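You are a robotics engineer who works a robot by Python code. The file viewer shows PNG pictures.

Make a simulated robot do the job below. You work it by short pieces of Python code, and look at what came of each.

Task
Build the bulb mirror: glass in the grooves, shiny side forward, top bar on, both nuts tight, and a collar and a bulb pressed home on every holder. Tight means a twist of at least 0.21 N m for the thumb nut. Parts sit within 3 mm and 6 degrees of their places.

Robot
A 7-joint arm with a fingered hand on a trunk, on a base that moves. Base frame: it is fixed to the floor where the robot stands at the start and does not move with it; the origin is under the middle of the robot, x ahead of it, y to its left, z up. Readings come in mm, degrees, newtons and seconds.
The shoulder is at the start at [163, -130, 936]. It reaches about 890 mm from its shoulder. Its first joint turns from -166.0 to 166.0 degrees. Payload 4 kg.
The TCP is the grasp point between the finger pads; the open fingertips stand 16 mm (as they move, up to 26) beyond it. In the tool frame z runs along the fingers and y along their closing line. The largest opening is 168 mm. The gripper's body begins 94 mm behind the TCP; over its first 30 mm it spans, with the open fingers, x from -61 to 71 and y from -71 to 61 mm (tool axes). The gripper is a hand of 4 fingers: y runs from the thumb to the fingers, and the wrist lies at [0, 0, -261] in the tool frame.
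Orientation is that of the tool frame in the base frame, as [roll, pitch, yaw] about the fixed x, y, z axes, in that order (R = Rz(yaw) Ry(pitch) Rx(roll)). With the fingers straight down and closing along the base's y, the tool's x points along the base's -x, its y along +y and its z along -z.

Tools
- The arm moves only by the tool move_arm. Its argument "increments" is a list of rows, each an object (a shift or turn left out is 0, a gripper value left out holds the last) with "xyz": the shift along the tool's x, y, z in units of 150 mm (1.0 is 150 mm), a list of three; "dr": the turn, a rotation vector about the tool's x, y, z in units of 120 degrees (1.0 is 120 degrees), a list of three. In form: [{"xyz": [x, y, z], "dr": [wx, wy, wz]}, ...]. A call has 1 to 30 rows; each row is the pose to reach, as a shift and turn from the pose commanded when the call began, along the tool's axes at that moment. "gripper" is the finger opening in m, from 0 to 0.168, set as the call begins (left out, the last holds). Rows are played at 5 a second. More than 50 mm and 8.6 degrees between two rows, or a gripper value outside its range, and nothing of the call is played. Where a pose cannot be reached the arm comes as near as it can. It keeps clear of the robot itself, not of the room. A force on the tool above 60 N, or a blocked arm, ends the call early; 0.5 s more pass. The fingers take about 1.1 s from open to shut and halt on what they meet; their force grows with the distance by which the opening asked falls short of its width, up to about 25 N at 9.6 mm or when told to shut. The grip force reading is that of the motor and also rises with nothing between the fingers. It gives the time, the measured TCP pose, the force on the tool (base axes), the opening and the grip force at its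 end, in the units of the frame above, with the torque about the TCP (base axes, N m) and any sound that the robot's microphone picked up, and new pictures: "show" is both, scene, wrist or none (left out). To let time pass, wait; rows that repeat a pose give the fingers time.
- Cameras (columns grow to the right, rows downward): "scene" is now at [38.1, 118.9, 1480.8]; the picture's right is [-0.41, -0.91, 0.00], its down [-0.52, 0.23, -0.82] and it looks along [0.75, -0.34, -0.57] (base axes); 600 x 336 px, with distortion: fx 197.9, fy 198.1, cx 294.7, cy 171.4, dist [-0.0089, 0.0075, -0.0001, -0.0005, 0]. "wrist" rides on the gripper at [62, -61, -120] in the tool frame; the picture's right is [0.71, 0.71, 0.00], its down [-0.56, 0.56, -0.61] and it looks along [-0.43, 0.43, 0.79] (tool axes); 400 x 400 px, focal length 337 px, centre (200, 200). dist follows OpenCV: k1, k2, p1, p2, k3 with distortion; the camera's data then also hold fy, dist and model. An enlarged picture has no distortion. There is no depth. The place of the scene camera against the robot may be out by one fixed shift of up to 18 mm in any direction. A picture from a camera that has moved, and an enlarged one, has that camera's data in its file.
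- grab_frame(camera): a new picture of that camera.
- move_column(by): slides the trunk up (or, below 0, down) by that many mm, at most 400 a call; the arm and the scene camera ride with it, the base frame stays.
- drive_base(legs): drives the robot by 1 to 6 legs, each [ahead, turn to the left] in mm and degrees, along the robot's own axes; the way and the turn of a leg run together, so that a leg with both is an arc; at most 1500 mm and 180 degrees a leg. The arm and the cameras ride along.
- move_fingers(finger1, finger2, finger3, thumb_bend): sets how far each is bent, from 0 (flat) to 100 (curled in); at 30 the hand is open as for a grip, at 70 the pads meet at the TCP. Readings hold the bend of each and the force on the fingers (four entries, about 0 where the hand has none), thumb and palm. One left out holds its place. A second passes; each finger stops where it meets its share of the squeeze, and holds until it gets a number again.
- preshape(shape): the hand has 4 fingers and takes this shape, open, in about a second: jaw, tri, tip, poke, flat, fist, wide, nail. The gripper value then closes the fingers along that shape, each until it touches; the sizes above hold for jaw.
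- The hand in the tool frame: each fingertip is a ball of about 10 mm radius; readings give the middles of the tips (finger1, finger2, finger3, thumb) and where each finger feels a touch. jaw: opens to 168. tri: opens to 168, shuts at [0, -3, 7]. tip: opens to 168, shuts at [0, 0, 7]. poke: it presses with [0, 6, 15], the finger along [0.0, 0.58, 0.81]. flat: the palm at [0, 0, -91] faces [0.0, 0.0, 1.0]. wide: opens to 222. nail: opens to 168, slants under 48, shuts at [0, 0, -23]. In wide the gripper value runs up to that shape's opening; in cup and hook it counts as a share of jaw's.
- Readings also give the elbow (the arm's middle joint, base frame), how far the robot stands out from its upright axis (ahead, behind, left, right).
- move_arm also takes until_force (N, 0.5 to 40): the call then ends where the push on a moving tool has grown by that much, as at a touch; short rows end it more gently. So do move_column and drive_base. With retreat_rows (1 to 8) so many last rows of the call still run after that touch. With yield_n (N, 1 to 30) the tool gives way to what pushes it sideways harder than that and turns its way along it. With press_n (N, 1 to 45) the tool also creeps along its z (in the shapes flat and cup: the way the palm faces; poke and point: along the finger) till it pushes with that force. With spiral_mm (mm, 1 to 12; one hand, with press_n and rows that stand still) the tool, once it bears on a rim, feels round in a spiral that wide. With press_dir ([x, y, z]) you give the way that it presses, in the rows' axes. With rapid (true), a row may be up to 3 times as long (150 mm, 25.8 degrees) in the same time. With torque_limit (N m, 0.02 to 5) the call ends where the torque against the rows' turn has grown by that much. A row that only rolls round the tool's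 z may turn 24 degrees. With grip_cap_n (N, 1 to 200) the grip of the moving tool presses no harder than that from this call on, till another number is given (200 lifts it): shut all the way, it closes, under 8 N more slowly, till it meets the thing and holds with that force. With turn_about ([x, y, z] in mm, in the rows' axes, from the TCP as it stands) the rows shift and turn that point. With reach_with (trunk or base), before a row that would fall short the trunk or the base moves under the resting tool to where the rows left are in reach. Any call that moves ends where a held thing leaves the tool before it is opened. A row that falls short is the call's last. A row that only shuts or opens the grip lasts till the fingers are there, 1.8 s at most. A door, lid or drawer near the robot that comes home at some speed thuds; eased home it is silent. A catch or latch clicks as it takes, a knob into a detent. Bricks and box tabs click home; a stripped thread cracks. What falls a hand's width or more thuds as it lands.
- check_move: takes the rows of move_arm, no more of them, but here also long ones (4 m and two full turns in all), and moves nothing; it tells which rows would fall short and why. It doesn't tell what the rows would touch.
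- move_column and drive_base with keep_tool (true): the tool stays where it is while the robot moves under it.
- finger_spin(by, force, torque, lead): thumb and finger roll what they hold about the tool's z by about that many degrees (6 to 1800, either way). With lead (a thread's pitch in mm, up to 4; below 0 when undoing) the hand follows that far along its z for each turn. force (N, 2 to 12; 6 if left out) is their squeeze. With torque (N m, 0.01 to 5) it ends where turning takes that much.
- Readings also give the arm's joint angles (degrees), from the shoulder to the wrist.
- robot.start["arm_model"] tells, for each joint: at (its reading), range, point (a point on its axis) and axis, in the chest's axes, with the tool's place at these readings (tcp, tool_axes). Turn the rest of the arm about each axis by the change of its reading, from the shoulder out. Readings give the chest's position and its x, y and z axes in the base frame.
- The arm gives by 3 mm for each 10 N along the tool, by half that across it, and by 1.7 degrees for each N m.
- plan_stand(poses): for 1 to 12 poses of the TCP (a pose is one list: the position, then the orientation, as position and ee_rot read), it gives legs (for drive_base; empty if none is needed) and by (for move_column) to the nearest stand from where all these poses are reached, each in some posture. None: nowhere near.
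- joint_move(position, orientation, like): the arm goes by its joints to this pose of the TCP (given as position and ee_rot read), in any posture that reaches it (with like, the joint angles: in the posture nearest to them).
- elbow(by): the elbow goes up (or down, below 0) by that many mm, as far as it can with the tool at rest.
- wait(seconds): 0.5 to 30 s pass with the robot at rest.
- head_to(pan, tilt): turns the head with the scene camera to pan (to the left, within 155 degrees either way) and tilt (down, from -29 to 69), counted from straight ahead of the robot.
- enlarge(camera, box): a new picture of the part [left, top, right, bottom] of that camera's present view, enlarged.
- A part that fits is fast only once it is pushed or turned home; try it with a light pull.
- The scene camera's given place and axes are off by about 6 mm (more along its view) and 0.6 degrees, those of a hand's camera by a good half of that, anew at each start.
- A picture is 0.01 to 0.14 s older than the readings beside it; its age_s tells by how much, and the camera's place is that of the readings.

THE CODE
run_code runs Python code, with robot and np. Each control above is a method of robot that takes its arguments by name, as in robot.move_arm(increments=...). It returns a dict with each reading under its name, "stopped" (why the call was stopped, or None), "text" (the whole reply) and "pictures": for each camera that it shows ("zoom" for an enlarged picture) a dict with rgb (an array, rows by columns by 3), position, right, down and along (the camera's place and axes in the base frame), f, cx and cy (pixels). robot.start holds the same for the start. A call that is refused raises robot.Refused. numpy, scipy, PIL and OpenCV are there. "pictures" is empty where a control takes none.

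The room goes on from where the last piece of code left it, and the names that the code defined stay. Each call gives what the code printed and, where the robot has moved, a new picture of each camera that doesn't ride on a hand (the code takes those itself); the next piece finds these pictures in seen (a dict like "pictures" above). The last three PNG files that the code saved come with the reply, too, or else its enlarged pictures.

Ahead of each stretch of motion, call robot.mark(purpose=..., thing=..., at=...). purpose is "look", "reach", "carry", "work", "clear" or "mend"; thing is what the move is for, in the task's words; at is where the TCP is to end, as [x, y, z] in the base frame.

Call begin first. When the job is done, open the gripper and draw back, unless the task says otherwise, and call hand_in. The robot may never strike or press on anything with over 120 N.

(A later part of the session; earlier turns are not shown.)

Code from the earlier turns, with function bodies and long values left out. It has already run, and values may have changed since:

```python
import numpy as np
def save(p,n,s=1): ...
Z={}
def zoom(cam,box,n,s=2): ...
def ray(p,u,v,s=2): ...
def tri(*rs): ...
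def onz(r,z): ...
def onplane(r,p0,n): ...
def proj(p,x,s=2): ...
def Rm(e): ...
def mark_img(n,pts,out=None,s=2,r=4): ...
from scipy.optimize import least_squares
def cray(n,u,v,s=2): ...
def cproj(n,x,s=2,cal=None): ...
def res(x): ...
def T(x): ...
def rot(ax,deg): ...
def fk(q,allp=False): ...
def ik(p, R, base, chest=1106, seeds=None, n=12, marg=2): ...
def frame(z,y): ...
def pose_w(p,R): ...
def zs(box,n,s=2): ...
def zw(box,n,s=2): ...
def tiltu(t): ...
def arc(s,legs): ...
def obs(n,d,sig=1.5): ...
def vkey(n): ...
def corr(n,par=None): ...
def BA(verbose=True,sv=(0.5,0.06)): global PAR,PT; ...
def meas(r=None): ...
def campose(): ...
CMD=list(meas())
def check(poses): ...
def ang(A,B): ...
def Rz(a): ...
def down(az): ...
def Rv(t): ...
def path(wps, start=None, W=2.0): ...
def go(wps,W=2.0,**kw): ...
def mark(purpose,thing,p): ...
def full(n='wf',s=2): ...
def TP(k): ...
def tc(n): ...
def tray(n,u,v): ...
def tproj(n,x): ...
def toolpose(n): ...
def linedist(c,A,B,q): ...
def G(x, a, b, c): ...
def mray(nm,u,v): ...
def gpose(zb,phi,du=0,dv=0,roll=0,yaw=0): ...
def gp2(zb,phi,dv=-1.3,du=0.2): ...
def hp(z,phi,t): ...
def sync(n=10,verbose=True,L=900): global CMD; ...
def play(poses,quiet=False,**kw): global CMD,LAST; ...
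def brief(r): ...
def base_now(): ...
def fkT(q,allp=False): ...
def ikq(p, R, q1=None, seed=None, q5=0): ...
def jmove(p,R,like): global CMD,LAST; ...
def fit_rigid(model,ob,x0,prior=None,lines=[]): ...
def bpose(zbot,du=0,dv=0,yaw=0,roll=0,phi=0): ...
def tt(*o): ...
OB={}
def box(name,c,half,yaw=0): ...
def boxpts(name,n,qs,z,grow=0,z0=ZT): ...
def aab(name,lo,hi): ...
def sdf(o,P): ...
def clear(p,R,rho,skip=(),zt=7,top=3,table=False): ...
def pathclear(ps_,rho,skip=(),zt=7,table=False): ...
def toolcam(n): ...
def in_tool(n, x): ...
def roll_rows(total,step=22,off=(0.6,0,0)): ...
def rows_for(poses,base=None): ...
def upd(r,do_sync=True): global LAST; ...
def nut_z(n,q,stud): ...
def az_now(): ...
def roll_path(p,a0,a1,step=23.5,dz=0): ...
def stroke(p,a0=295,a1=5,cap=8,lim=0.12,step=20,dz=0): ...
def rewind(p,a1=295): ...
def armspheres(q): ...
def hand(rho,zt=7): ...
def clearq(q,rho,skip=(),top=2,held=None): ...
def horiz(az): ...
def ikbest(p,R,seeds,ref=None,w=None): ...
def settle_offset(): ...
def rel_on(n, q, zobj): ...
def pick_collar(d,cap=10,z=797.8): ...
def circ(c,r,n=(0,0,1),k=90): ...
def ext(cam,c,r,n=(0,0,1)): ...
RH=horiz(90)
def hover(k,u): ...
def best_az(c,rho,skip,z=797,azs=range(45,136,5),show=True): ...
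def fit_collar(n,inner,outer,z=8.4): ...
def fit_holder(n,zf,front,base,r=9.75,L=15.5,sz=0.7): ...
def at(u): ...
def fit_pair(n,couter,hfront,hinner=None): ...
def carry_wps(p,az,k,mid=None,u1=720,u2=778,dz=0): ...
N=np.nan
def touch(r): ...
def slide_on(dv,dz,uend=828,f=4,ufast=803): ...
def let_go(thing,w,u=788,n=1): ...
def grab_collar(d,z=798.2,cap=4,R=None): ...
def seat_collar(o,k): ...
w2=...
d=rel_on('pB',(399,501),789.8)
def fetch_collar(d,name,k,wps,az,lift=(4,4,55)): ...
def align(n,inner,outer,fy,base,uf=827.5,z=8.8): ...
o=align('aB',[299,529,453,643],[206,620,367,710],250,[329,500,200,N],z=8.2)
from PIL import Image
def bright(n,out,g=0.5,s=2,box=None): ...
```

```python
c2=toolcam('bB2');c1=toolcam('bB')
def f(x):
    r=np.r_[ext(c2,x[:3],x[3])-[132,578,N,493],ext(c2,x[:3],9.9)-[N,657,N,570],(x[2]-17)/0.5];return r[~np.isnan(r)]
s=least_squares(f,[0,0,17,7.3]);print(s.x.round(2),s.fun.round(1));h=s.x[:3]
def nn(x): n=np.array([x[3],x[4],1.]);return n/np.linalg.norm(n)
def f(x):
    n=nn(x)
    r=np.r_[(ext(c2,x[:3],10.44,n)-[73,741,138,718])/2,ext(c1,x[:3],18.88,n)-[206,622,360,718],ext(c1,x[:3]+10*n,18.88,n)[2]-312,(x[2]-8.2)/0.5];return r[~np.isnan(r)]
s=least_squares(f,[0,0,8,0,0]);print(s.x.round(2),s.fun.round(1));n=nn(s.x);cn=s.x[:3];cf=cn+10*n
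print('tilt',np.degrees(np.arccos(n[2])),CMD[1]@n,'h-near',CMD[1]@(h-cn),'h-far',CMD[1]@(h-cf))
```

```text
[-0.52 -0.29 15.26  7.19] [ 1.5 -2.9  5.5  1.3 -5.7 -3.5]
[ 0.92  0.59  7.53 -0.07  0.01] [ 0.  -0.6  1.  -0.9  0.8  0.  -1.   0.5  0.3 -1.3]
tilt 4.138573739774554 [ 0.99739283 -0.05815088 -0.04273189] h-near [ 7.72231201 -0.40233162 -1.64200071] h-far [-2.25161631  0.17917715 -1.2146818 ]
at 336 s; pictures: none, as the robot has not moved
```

```python
v=CMD[0][1]-0.3;z=CMD[0][2]-1.3
us=[809.6,812,816,820,824,828]
r=play([(np.array([u,v,z]),RH) for u in us],until_force=4)
if r['stopped'] and CMD[0][0]>819:
    p=CMD[0]+[2.5,0,0];mark('work','collar',p)
    r=play([(CMD[0]+[1.5,0,0],RH),(p,RH)])
zw([140,65,260,225],'bB')
```

```text
t=338.1 cmd=[ 823.1  435.3 1040. ] dp=[-1.1 -0.1 -0.7] dR=[ 0.   0.1 -0.1] F=[-1.2 -0.2  0.7] M=[ 0.01  0.   -0.01] w=35.6 ff=[2.6, 3.6, 2.5, 0.0, 2.7, 0.0] q=[-66  44  46  96  33 -48  71] | touch: [[19.2, -1.2, 8.5], [1.2, 18.9, 8.2], [-18.6, 0.8, 6.6], [-1.8, -17.4, 7.9]] ; stops so far: 1, the hardest at 62 N ; stopped in row 6: the force on the tool changed by as much as was asked; the commanded pose now lies on the row's line, as far along as the tool got
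t=338.7 cmd=[ 825.6  435.3 1040. ] dp=[-2.4  1.1 -0.8] dR=[ 0.   0.1 -0.1] F=[-5.5  0.4  0. ] M=[ 0.   -0.06 -0.02] w=36.3 ff=[3.4, 4.2, 3.6, 0.0, 3.2, 0.0] q=[-66  44  46  96  33 -48  71] | touch: [[19.5, -0.9, 6.8], [1.3, 19.0, 7.3], [-20.9, 0.9, 10.3], [-1.7, -18.7, 7.9]] ; stops so far: 1, the hardest at 62 N
at 339 s; pictures: scene, bB.png
```

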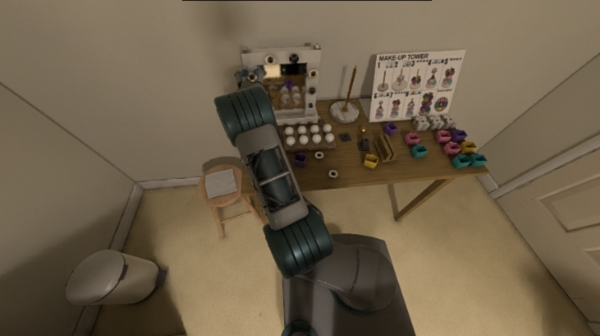

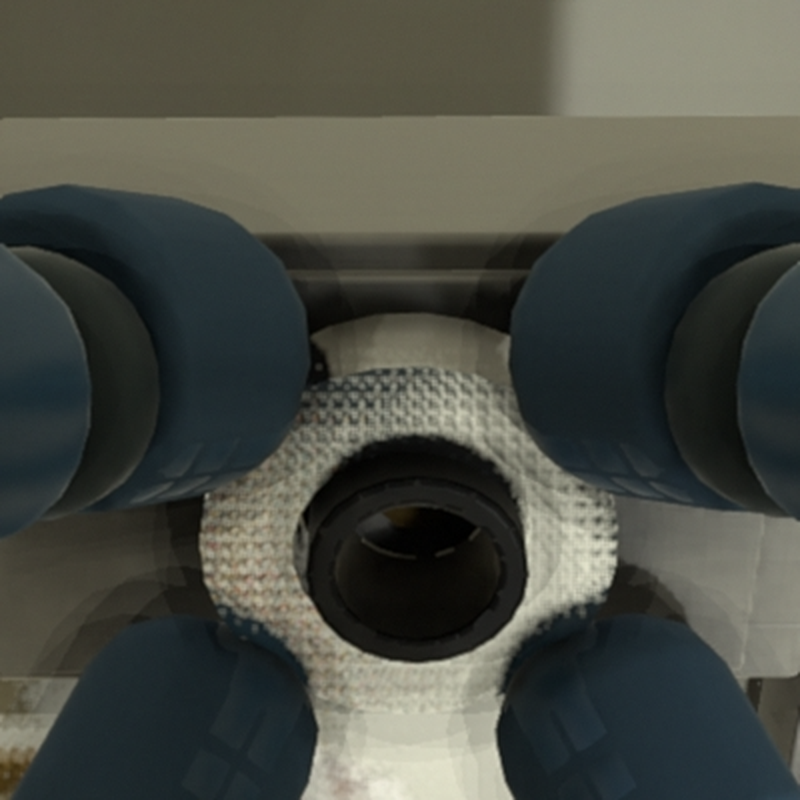

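```python
BASE,CH=base_now();print(BASE,CH)
OB['cL3']=('cyl',np.array([836.5,435,1040]),19,5,0)
cC=TP('colC');best_az(cC,32.5,('colC',),z=798.2,azs=range(45,136,2));az=90
st=(np.array([788,435.3,1040]),RH)
pC=np.r_[cC[:2],842]
wC=[(np.array([735,415,1030.]),Rv(80)@down(90),46),(np.array([600,250,960.]),Rv(35)@down(90),46),(pC+[6,6,50],Rv(3)@down(az),46),(pC,down(az),30)]
ps=path(wC,start=st,W=2.5);print(len(ps),check([st]+ps)[:300]);print(pathclear(ps[3:],32,skip=('colC',)))
pp=np.r_[cC[:2],798.2]
w2=[(pp+[4,4,55],Rv(3)@down(az),30),(np.array([615,290,935.]),Rv(42)@down(90),46),(hover('hL2',735)+[0,-5,0],Rv(85)@down(90),46),(hover('hL2',778),RH,25)]
p2=path(w2,start=(pp,down(az)),W=2.5)
print(len(p2),check([st]+ps[1::2]+[(pp,down(az))]+p2+[(hover('hL2',824),RH)])[:900]);print(pathclear(p2,28,skip=('colC',)),pathclear(p2[3:],28,skip=('colC',)))
for k in('hL2','hL1'):
    for sd in ([-73,50,43,104,38,-51,76],[-79,59,84,64,32,-54,72]):
        q,e=ikq(hover(k,778),RH,seed=sd,q5=40);print(k,q.round(),round(e,2),clearq(q,28,top=3))
```

```text
(np.float64(37.43736252374968), np.float64(175.49898543087176), np.float64(-0.8896319256360188)) 1080.3
[(115, ('purple1', 57.6)), (109, ('purple1', 57.4)), (111, ('purple1', 57.4)), (113, ('purple1', 57.4))]
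15 every row is in reach
fingertips at the last pose, as now bent (base frame): [[535.0, -41.0, 836.0], [522.0, -76.0, 836.0], [487.0, -63.0, 836.0], [500.0, -28.0, 836.0]]
[('colD', 70.0), ('purple1', 84.6), 11]
17 every row is in reach
fingertips at the last pose, as now bent (base frame): [[936.0, 132.0, 979.0], [923.0, 98.0, 979.0], [923.0, 98.0, 942.0], [936.0, 132.0, 942.0]]
[('hL2', 36.9), ('postL', 49.0), 16] [('hL2', 36.9), ('postL', 49.0), 13]
hL2 [-80.  59.  59.  94.  40. -56.  80.] 0.0 [('hL2', 36.9), ('postL', 49.0), ('cL3', 54.9)]
hL2 [-80.  59.  59.  94.  40. -56.  80.] 0.0 [('hL2', 36.9), ('postL', 49.0), ('cL3', 54.9)]
hL1 [-85.  65.  76.  78.  40. -58.  80.] 0.0 [('blockA', 7.6), ('yellow1', 18.9), ('hL1', 36.9)]
hL1 [-85.  65.  76.  78.  40. -58.  80.] 0.0 [('blockA', 7.6), ('yellow1', 18.9), ('hL1', 36.9)]
at 339 s; pictures: scene
```

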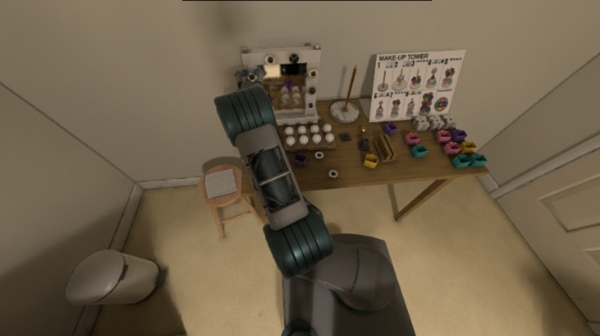

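```python
r=let_go('collar',0.046,n=2)
zw([140,65,260,225],'dB')
mark('reach','collar',np.r_[cC[:2],798.2])
ps=path(wC,W=2.5);t=check(ps);print(t[:25])
if t.startswith('every'): r=play(ps)
zw([140,55,260,175],'pC');zs([230,30,340,180],'sC')
```

```text
t=340.4 cmd=[ 788.   435.3 1040. ] dp=[ 0.8 -1.6 -1.3] dR=[0.2 0.2 0. ] F=[ 0.3 -0.2  0.1] M=[-0.02 -0.02 -0.01] w=44.8 ff=[0.0, 0.0, 0.0, 0.0, 0.0, 0.0] q=[-71  48  43 103  36 -50  75] | stops so far: 1, the hardest at 62 N
every row is in reach
fin
t=343.8 cmd=[496.8 130.9 842. ] dp=[ 0.1 -0.3 -0.5] dR=[-0.2 -0.2 -0.1] F=[-0.4  0.1 -0.9] M=[-0.02  0.   -0.01] w=44.7 ff=[0.1, 0.0, 0.0, 0.0, 0.0, 0.1] q=[-35  61  16 131   0  33  18] | stops so far: 1, the hardest at 62 N
at 344 s; pictures: scene, dB.png, pC.png, sC.png
```

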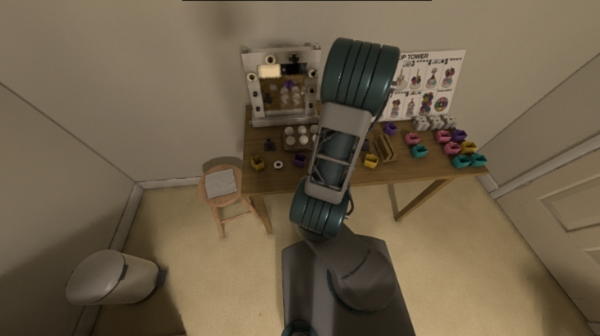

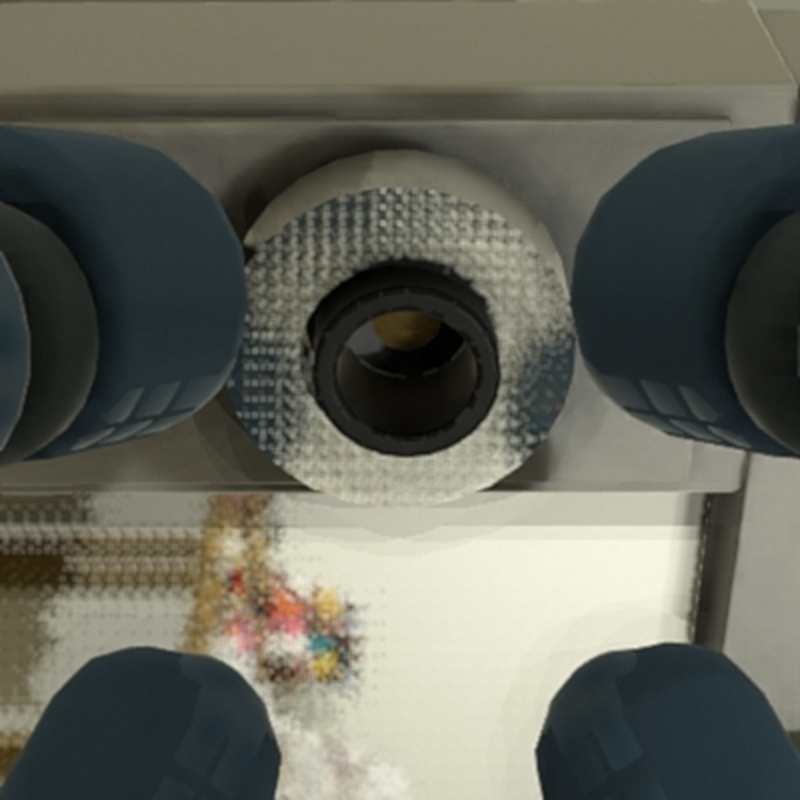

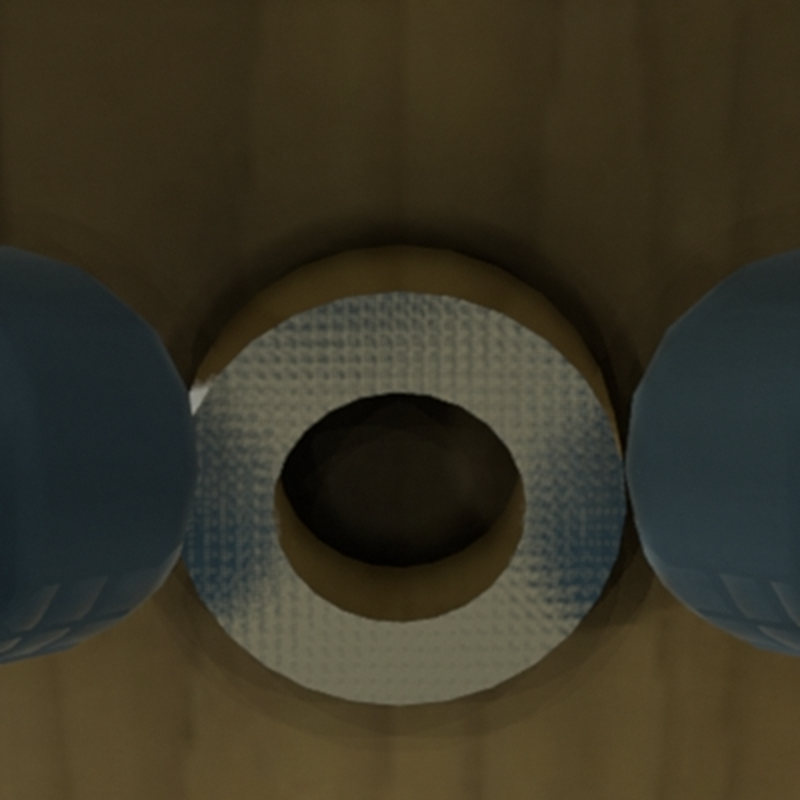

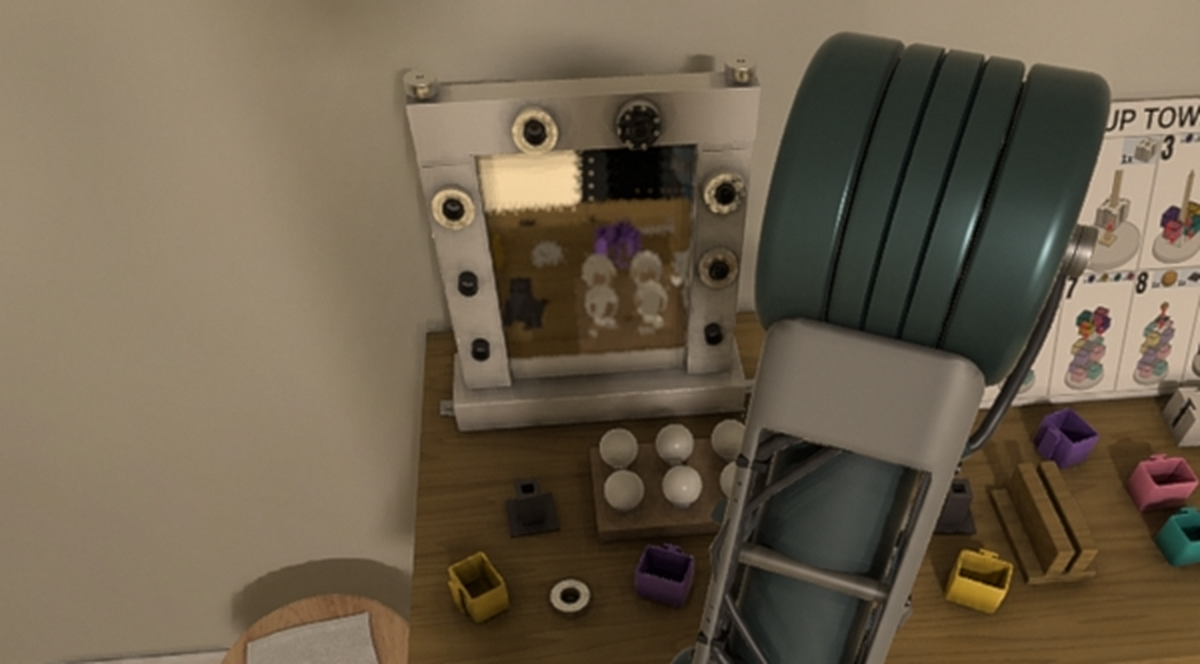

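```python
d=rel_on('pC',(400.5,507.5),789.8);print(d)
r=fetch_collar(d,'colC','hL2',w2[1:],90)
zw([140,65,260,225],'aC')
```

```text
[ -0.30237263  -0.82989068 -52.39875812]
[('hL2', 36.9), ('postL', 49.0), 16]
t=345.2 cmd=[496.4 130.1 798.2] dp=[0.9 1.2 0.8] dR=[-0.2 -0.2 -0.1] F=[-1.1 -0.3  2. ] M=[ 0.03  0.09 -0.01] w=44.8 ff=[0.1, 0.1, 0.0, 0.0, 1.4, 0.0] q=[-34  60  24 131   0  24  18] | touch: [-, -, -, [-0.5, -34.0, 18.4]] ; stops so far: 1, the hardest at 62 N
t=346.3 cmd=[496.4 130.1 798.2] dp=[1.3 0.8 0.7] dR=[-0.3 -0.3 -0.1] F=[-0.5  0.   0.6] M=[ 0.   -0.01  0.01] w=33.3 ff=[3.1, 5.7, 3.5, 0.1, 5.8, 0.1] q=[-34  60  24 131   0  24  18] | mean force: [-0.38, 0.36, 2.1] ; touch: [[19.4, -0.5, 7.7], [1.2, 20.1, 9.1], [-18.7, 1.7, 8.5], [-0.7, -19.0, 8.5]] ; stops so far: 1, the hardest at 62 N
t=350.1 cmd=[778.  434.9 960.5] dp=[-0.7 -0.2  0.9] dR=[ 0.1 -0.1  0.2] F=[-0.4 -0.4  0. ] M=[-0.04  0.    0.03] w=31.9 ff=[2.5, 4.2, 2.8, 0.1, 4.4, 0.1] q=[-82  61  59  92  38 -56  78] | touch: [[19.0, -1.3, 9.3], [1.0, 19.0, 8.7], [-19.0, 1.9, 8.8], [-1.6, -17.7, 8.1]] ; stops so far: 1, the hardest at 62 N
at 350 s; pictures: scene, aC.png
```

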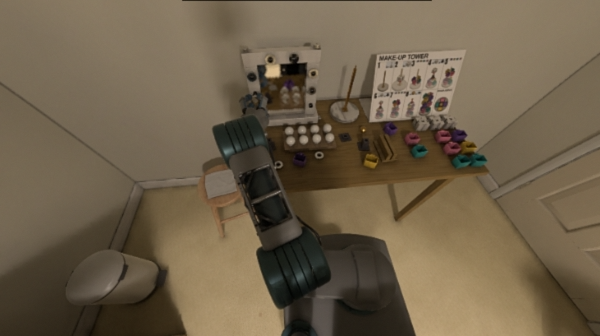

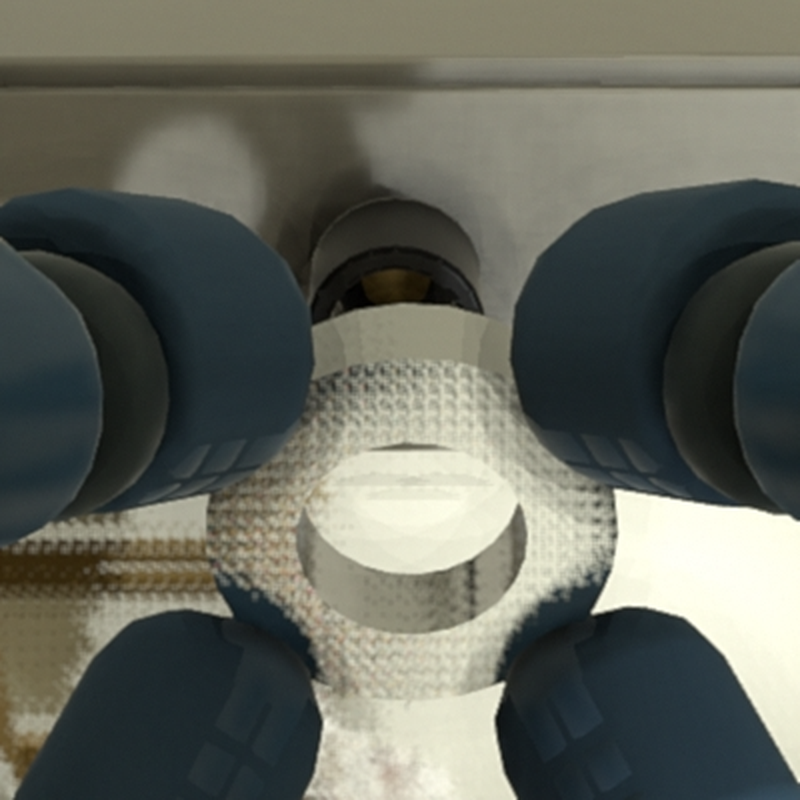

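```python
o=align('aC',[297,526,444,634],[206,618,359,700],246,[310,480,197,N],z=9.1)
if np.abs(o[1:]).max()<3: r=seat_collar(o-[0,0,0.2],'hL2')
zw([140,65,260,225],'bC')
```

```text
collar [0.49 0.59 9.4 ] [ 1.2 -0.7  0.  -0.4  0.  -0.5 -1.3  1.9  0.6]
holder [ 0.14 -1.19 49.67] [ 0.5 -0.7  0.7 -0.5  0.4]
offset [40.28  1.02 -1.51]
t=351.2 cmd=[803.  435.9 958.8] dp=[ 1.1 -0.7  0.1] dR=[-0.   0.1  0.2] F=[-0.1 -0.4  0.5] M=[ 0.01 -0.01 -0.05] w=30.6 ff=[2.4, 4.0, 3.1, 0.0, 3.8, 0.0] q=[-78  57  61  88  35 -54  75] | touch: [[19.1, -1.4, 10.4], [1.5, 18.9, 10.6], [-18.8, 0.8, 8.4], [-0.8, -18.3, 10.5]] ; stops so far: 1, the hardest at 62 N
t=352.3 cmd=[807.3 435.9 958.7] dp=[-0.6  0.9 -0.3] dR=[-0.   0.1  0.2] F=[-1.9  0.6 -0.2] M=[ 0.04 -0.03 -0.01] w=30.6 ff=[3.4, 4.9, 3.1, 0.0, 4.1, 0.0] q=[-77  56  62  88  34 -54  74] | touch: [[19.4, -0.8, 8.7], [1.7, 19.0, 8.4], [-18.5, 1.1, 8.6], [-1.7, -19.2, 10.8]] ; stops so far: 1, the hardest at 62 N ; stopped in row 3: the force on the tool changed by as much as was asked; the commanded pose now lies on the row's line, as far along as the tool got
at 352 s; pictures: scene, bC.png
```

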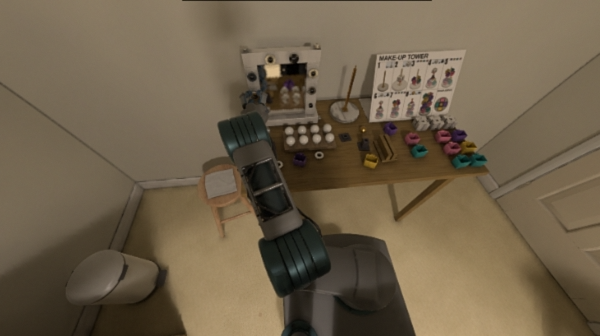

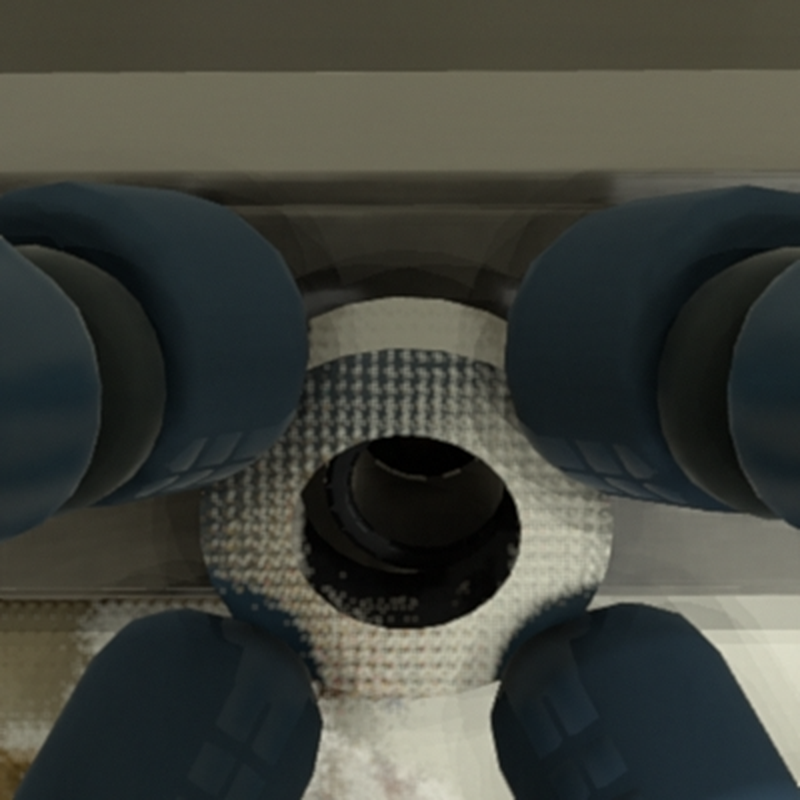

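```python
zw([175,145,230,200],'bC2');bright('bC2','bC2b',0.45)
```

```text
at 352 s; pictures: bC2.png, bC2b.png
```

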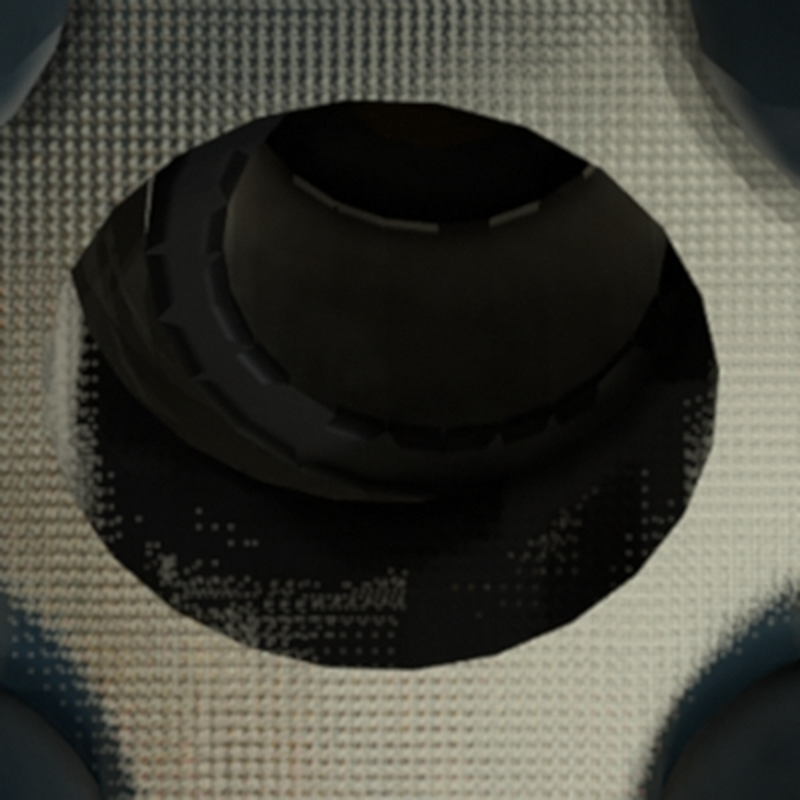

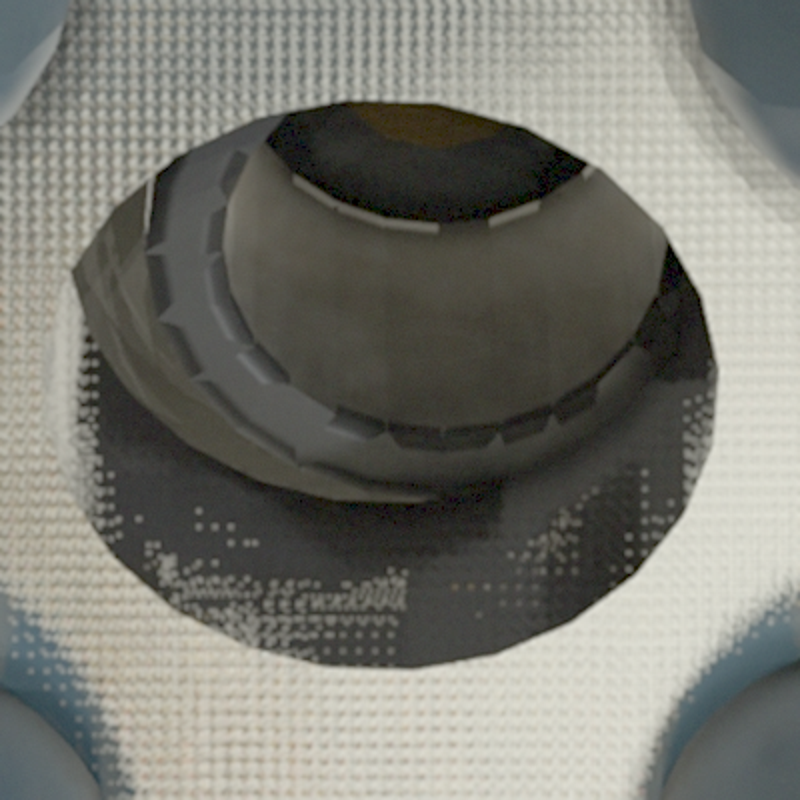

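```python
def finish_collar(dv,dz,u0=None):
    v=CMD[0][1]+dv;z=CMD[0][2]+dz
    u0=CMD[0][0] if u0 is None else u0
    us=[u0]+list(np.linspace(u0,828,int(np.ceil((828-u0)/4.6))+1)[1:])
    r=play([(np.array([u,v,z]),RH) for u in us],until_force=4)
    if r['stopped'] and CMD[0][0]>819:
        p=CMD[0]+[2.5,0,0];mark('work','collar',p)
        r=play([(CMD[0]+[1.5,0,0],RH),(p,RH)])
    return r
r=finish_collar(-0.3,1.8,806.8)
zw([140,65,260,225],'bC')
```

```text
t=354.1 cmd=[821.3 435.6 960.5] dp=[-0.5  0.1 -1.6] dR=[0.  0.1 0.3] F=[-2.6  0.4  0.9] M=[0.01 0.01 0.03] w=30.3 ff=[3.6, 4.5, 2.8, 0.0, 4.9, 0.0] q=[-74  54  62  86  33 -53  72] | touch: [[19.2, -1.0, 10.5], [1.4, 19.3, 10.0], [-18.8, 1.9, 10.3], [-1.3, -19.6, 10.4]] ; stops so far: 1, the hardest at 62 N ; stopped in row 6: the force on the tool changed by as much as was asked; the commanded pose now lies on the row's line, as far along as the tool got
t=354.6 cmd=[823.8 435.6 960.5] dp=[-2.6  0.1 -1.4] dR=[-0.   0.1  0.2] F=[-5.3 -1.7 -1.7] M=[-0.03  0.03  0.03] w=30.3 ff=[4.2, 5.1, 3.8, 0.0, 5.6, 0.0] q=[-74  54  62  86  33 -53  72] | touch: [[17.5, -1.0, 9.8], [1.1, 19.3, 8.8], [-19.3, 1.5, 9.1], [-1.0, -18.8, 10.4]] ; stops so far: 1, the hardest at 62 N
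at 355 s; pictures: scene, bC.png
```

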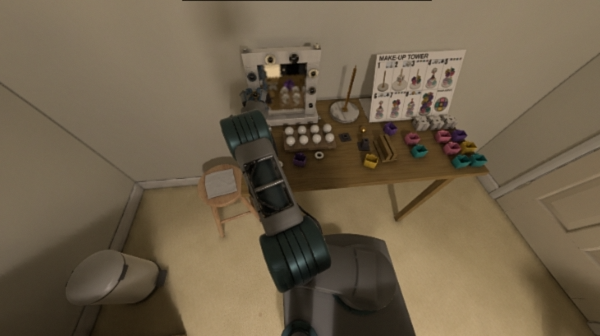

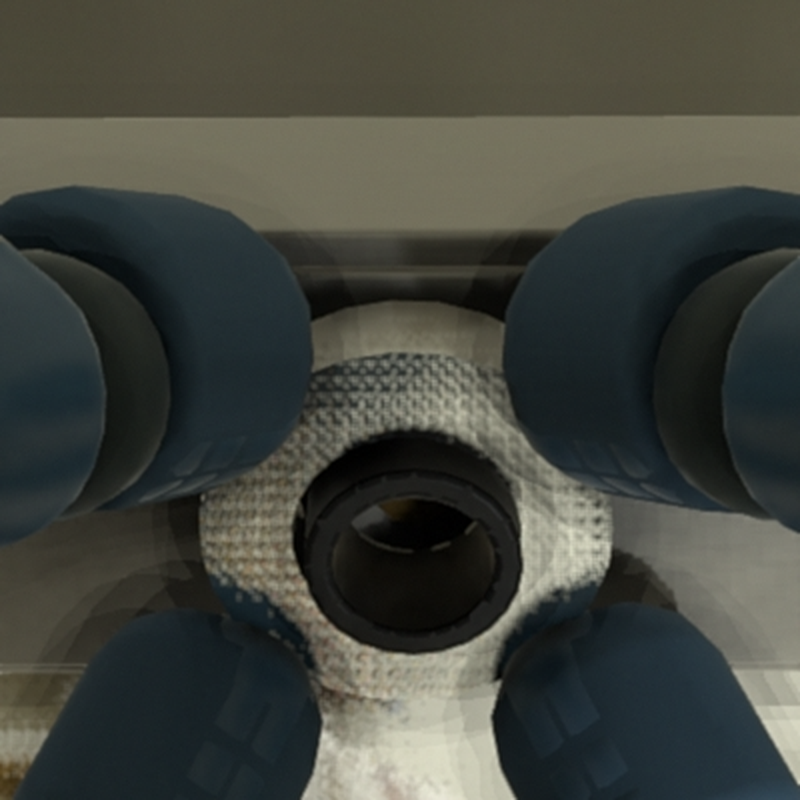

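```python
BASE,CH=base_now();print(BASE,CH)
OB['cL2']=('cyl',np.array([836.5,435,960]),19,5,0)
for rho in (26,32,35):
    print('rho',rho)
    for u in (720,740,760,780,800,824):
        print(u,[clear(np.array([u,435,z]),RH,rho,skip=('hL1','postL','cL2','hL2'),top=1)[0] for z in (881,890,900)])
cE=TP('colE');best_az(cE,32.5,('colE',),z=798.2,azs=range(45,136,2))
print(OB['blockA'])
```

```text
(np.float64(37.53096648689701), np.float64(175.5341748907016), np.float64(-0.8843007803145688)) 1080.2
rho 26
720 [('blockA', -0.1), ('blockA', 8.9), ('blockA', 18.9)]
740 [('blockA', -0.1), ('blockA', 8.9), ('blockA', 18.9)]
760 [('blockA', 3.9), ('blockA', 12.5), ('blockA', 22.2)]
780 [('blockA', 7.5), ('blockA', 16.2), ('blockA', 26.0)]
800 [('blockA', 6.3), ('blockA', 15.3), ('blockA', 25.3)]
824 [('blockA', 7.6), ('glass', 15.1), ('glass', 15.1)]
rho 32
720 [('blockA', -2.9), ('blockA', 6.1), ('blockA', 16.1)]
740 [('blockA', -2.9), ('blockA', 6.1), ('blockA', 16.1)]
760 [('blockA', 1.5), ('blockA', 10.1), ('blockA', 19.9)]
780 [('blockA', 7.1), ('blockA', 15.9), ('blockA', 25.1)]
800 [('blockA', 6.3), ('blockA', 15.3), ('blockA', 25.3)]
824 [('blockA', 7.6), ('glass', 15.0), ('glass', 15.0)]
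rho 35
720 [('blockA', -4.2), ('blockA', 4.8), ('blockA', 14.8)]
740 [('blockA', -4.2), ('blockA', 4.8), ('blockA', 14.8)]
760 [('blockA', 0.4), ('blockA', 9.0), ('blockA', 18.8)]
780 [('blockA', 6.8), ('blockA', 15.1), ('blockA', 24.3)]
800 [('blockA', 6.3), ('blockA', 15.3), ('blockA', 25.3)]
824 [('blockA', 7.6), ('glass', 15.0), ('glass', 15.0)]
[(87, ('purple1', 26.2)), (89, ('yellow1', 25.7)), (85, ('purple1', 24.6)), (91, ('yellow1', 24.0))]
('box', array([683., 396., 803.]), array([13., 13., 21.]), array([[ 0.99254615, -0.12186934,  0.        ],
       [ 0.12186934,  0.99254615,  0.        ],
       [ 0.        ,  0.        ,  1.        ]]))
at 355 s; pictures: none, as the robot has not moved
```

```python
az=88
st=(np.array([788,435.6,960.5]),RH)
pE=np.r_[cE[:2],842]
wE=[(np.array([740,428,962.]),Rv(80)@down(90),46),(np.array([640,390,930.]),Rv(35)@down(90),46),(pE+[5,2,45],Rv(3)@down(az),46),(pE,down(az),30)]
ps=path(wE,start=st,W=2.5);print(len(ps),check([st]+ps)[:300]);print(pathclear(ps[2:],32,skip=('colE',)))
pp=np.r_[cE[:2],798.2]
w2=[(pp+[4,4,60],Rv(3)@down(az),30),(np.array([670,405,915.]),Rv(42)@down(90),46),(np.array([765,433,897.]),Rv(82)@down(90),40),(hover('hL1',788)+[0,0,1],RH,25),(hover('hL1',801),RH,12)]
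p2=path(w2,start=(pp,down(az)),W=2.2)
print(len(p2),check([st]+ps[1::2]+[(pp,down(az))]+p2+[(hover('hL1',824),RH)])[:900])
for p,R in p2: print(p.round(),clear(p,R,27,skip=('colE','hL1'),top=2))
```

```text
15 every row is in reach
fingertips at the last pose, as now bent (base frame): [[682.0, 147.0, 835.0], [669.0, 114.0, 835.0], [635.0, 128.0, 835.0], [649.0, 161.0, 835.0]]
[('yellow1', 37.4), ('purple1', 40.3), 12]
17 every row is in reach
fingertips at the last pose, as now bent (base frame): [[937.0, 131.0, 899.0], [924.0, 97.0, 899.0], [924.0, 97.0, 863.0], [937.0, 131.0, 863.0]]
[568. 361. 805.] [('yellow1', 28.8), ('purple1', 30.4)]
[570. 362. 823.] [('yellow1', 29.0), ('purple1', 36.7)]
[575. 365. 847.] [('yellow1', 34.3), ('purple1', 47.8)]
[587. 371. 865.] [('yellow1', 39.7), ('purple1', 58.9)]
[605. 378. 877.] [('yellow1', 47.5), ('blockA', 58.9)]
[625. 386. 889.] [('yellow1', 56.7), ('blockA', 61.1)]
[644. 394. 900.] [('blockA', 61.7), ('yellow1', 65.4)]
[663. 402. 909.] [('blockA', 60.8), ('yellow1', 74.5)]
[682. 408. 912.] [('blockA', 60.0), ('yellow1', 79.3)]
[700. 414. 909.] [('blockA', 55.5), ('yellow1', 74.0)]
[719. 419. 906.] [('blockA', 50.3), ('bulbF4', 66.9)]
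[737. 425. 902.] [('blockA', 38.0), ('bulbF4', 64.9)]
[756. 430. 898.] [('blockA', 26.9), ('yellow1', 59.6)]
[774. 433. 890.] [('blockA', 21.2), ('yellow1', 45.5)]
[790. 435. 884.] [('blockA', 11.6), ('yellow1', 26.1)]
[798. 435. 881.] [('blockA', 6.6), ('yellow1', 19.3)]
[801. 435. 881.] [('blockA', 6.3), ('yellow1', 19.1)]
at 355 s; pictures: scene
```

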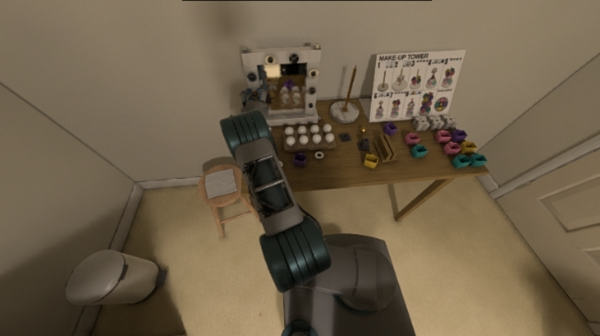

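```python
r=let_go('collar',0.046,n=2)
zw([140,65,260,225],'dC')
mark('reach','collar',np.r_[cE[:2],798.2])
ps=path(wE,W=2.5);t=check(ps);print(t[:25])
if t.startswith('every'): r=play(ps)
zw([140,55,260,175],'pE');full('fE')
```

```text
t=356.3 cmd=[788.  435.6 960.5] dp=[0.  0.5 0.7] dR=[-0.   0.1  0.2] F=[0.4 1.1 0.5] M=[-0.04 -0.   -0.01] w=45.6 ff=[0.0, 0.0, 0.1, 0.1, 0.0, 0.1] q=[-80  59  60  91  37 -55  77] | stops so far: 1, the hardest at 62 N
every row is in reach
fin
t=359.8 cmd=[568.1 360.7 842. ] dp=[ 0.3 -0.2  0.2] dR=[-0.  -0.   0.1] F=[ 0.8 -0.1  0.2] M=[-0.01  0.02 -0.02] w=45.6 ff=[0.0, 0.0, 0.0, 0.1, 0.0, 0.2] q=[-57  48  30 108   0  42  54] | stops so far: 1, the hardest at 62 N
at 360 s; pictures: scene, dC.png, pE.png, fE.png
```

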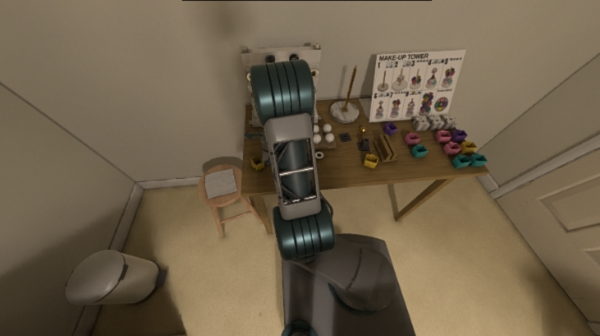

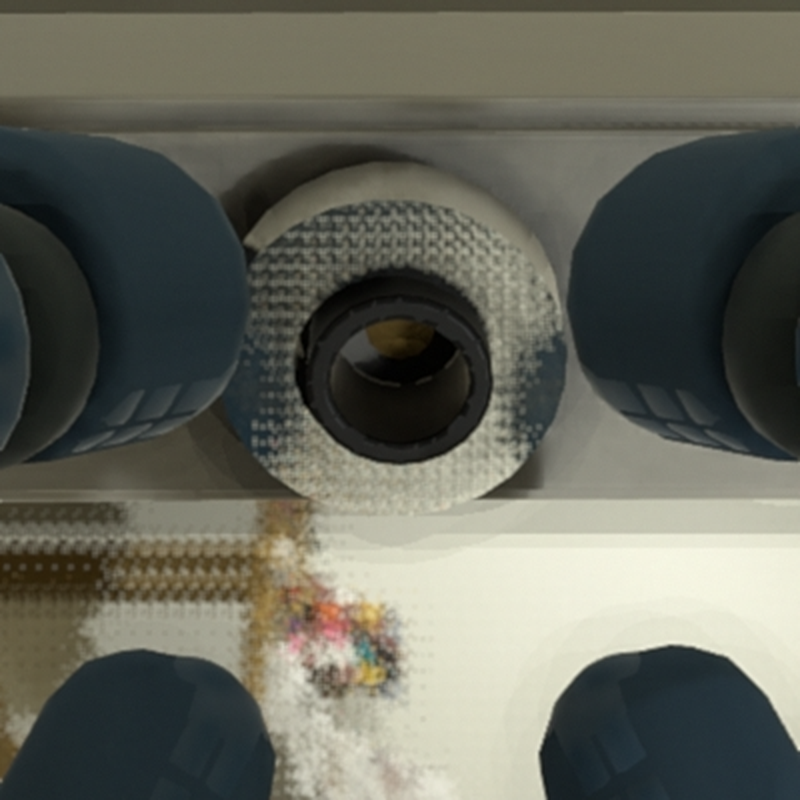

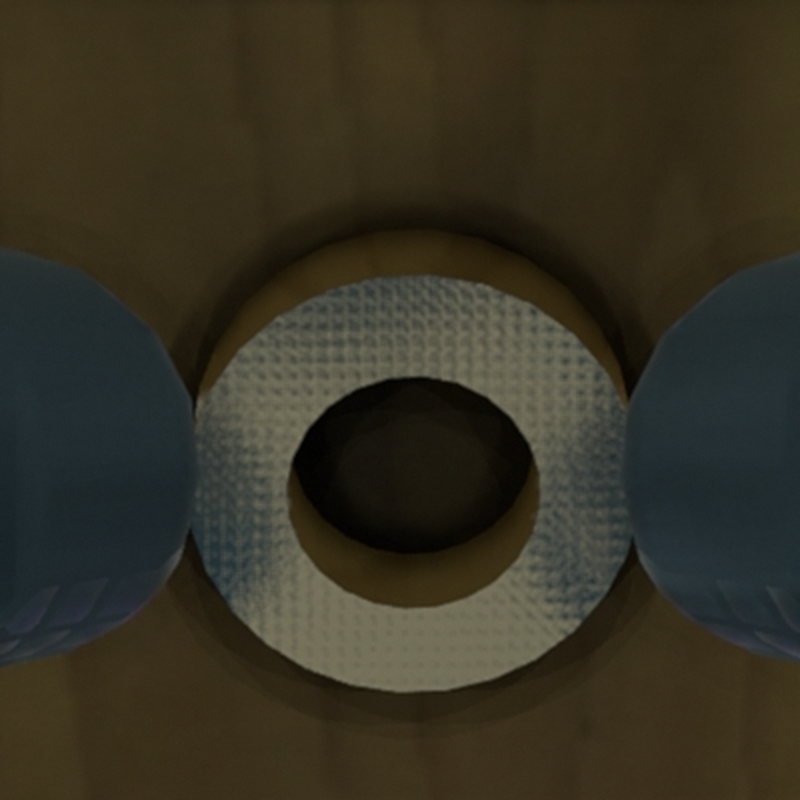

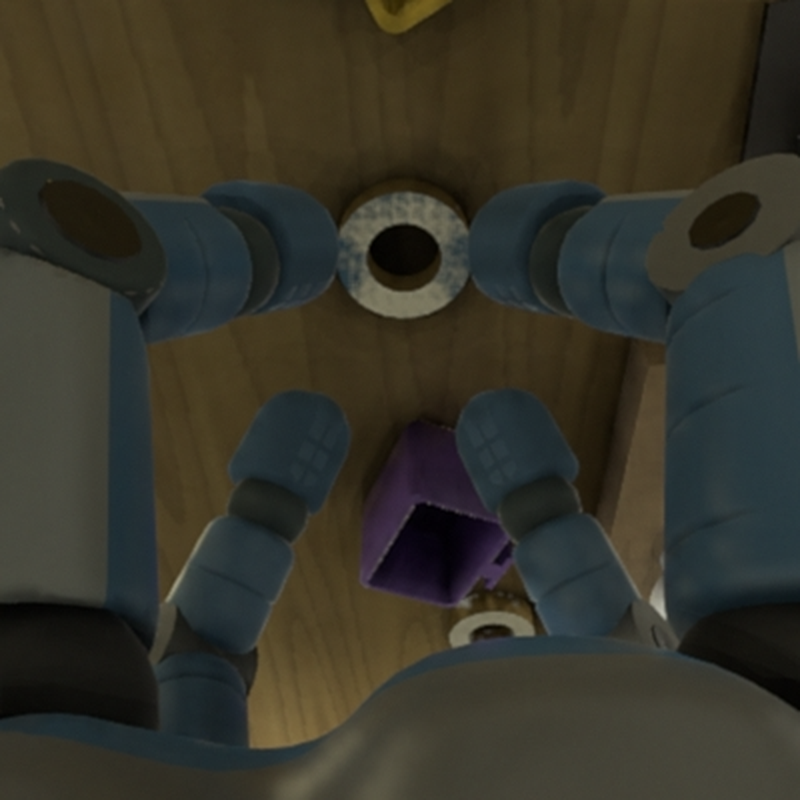

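```python
try:
    for q in [(506,498),(553,492),(558,527),(511,536)]: print(onz(tray('sC',*q),784))
    for z in (815,820,824,830,835): print(z,onz(tray('sC',526,487),z))
except Exception as e: print(e)
im=Image.open('sC.png').crop((430,450,630,640)).resize((800,760),Image.BICUBIC);im.save('blk.png')
```

```text
[709.2 423.1 784. ]
[712.7 372.3 784. ]
[663.  369.2 784. ]
[655.8 418.7 784. ]
815 [694.1 398.5 815. ]
820 [689.5 398.1 820. ]
824 [685.8 397.7 824. ]
830 [680.2 397.2 830. ]
835 [675.6 396.7 835. ]
at 360 s; pictures: blk.png
```

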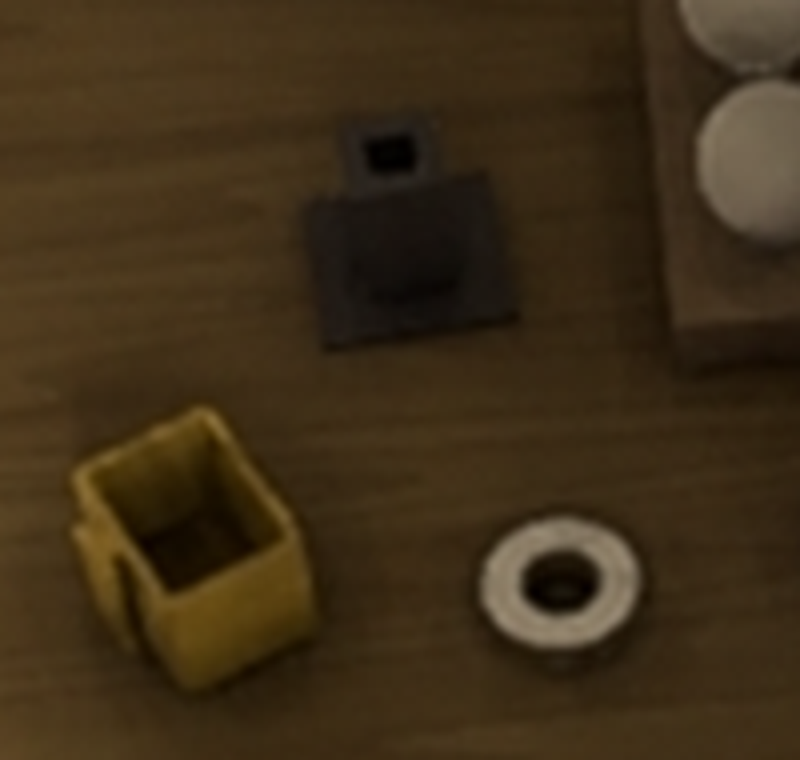

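```python
d=rel_on('pE',(414.5,492.5),789.8);print(d)
r=fetch_collar(d,'colE','hL1',w2[1:],88,lift=(4,4,60))
zw([140,65,260,225],'aE');zw([175,135,230,190],'aE2');bright('aE2','aE2',0.45)
```

```text
[  0.65711126   0.61498357 -52.6       ]
[('blockA', 6.3), ('hL1', 17.4), 16]
t=361.3 cmd=[568.7 361.3 798.2] dp=[-0.6 -0.4  0.5] dR=[-0.1 -0.1  0.1] F=[-0.3 -0.1 -0.1] M=[-0.    0.01  0.  ] w=45.6 ff=[0.1, 0.1, 0.0, 0.0, 0.1, 0.1] q=[-58  50  37 107   0  36  54] | stops so far: 1, the hardest at 62 N
t=362.5 cmd=[568.7 361.3 798.2] dp=[-0.5 -0.5  0.7] dR=[-0.1 -0.1  0.1] F=[ 1.1 -0.7  0.4] M=[ 0.02 -0.   -0.02] w=32.2 ff=[3.4, 4.4, 3.7, 0.0, 4.3, 0.0] q=[-58  50  36 107   0  36  54] | mean force: [0.2, 0.22, 0.26] ; touch: [[18.2, -0.6, 8.3], [-0.3, 17.8, 8.4], [-19.1, -0.3, 8.9], [-0.2, -19.0, 8.1]] ; stops so far: 1, the hardest at 62 N
t=366.3 cmd=[801.  435.  881.1] dp=[ 1.6  0.3 -0.5] dR=[0.2 0.1 0.2] F=[0.6 0.4 0.4] M=[0.01 0.01 0.  ] w=33.1 ff=[2.6, 3.6, 3.0, 0.0, 3.6, 0.0] q=[-76  55  76  78  41 -58  82] | touch: [[18.2, -1.4, 8.7], [0.0, 18.1, 10.0], [-19.0, 0.1, 9.0], [0.6, -18.2, 9.1]] ; stops so far: 1, the hardest at 62 N
at 366 s; pictures: scene, aE.png, aE2.png
```

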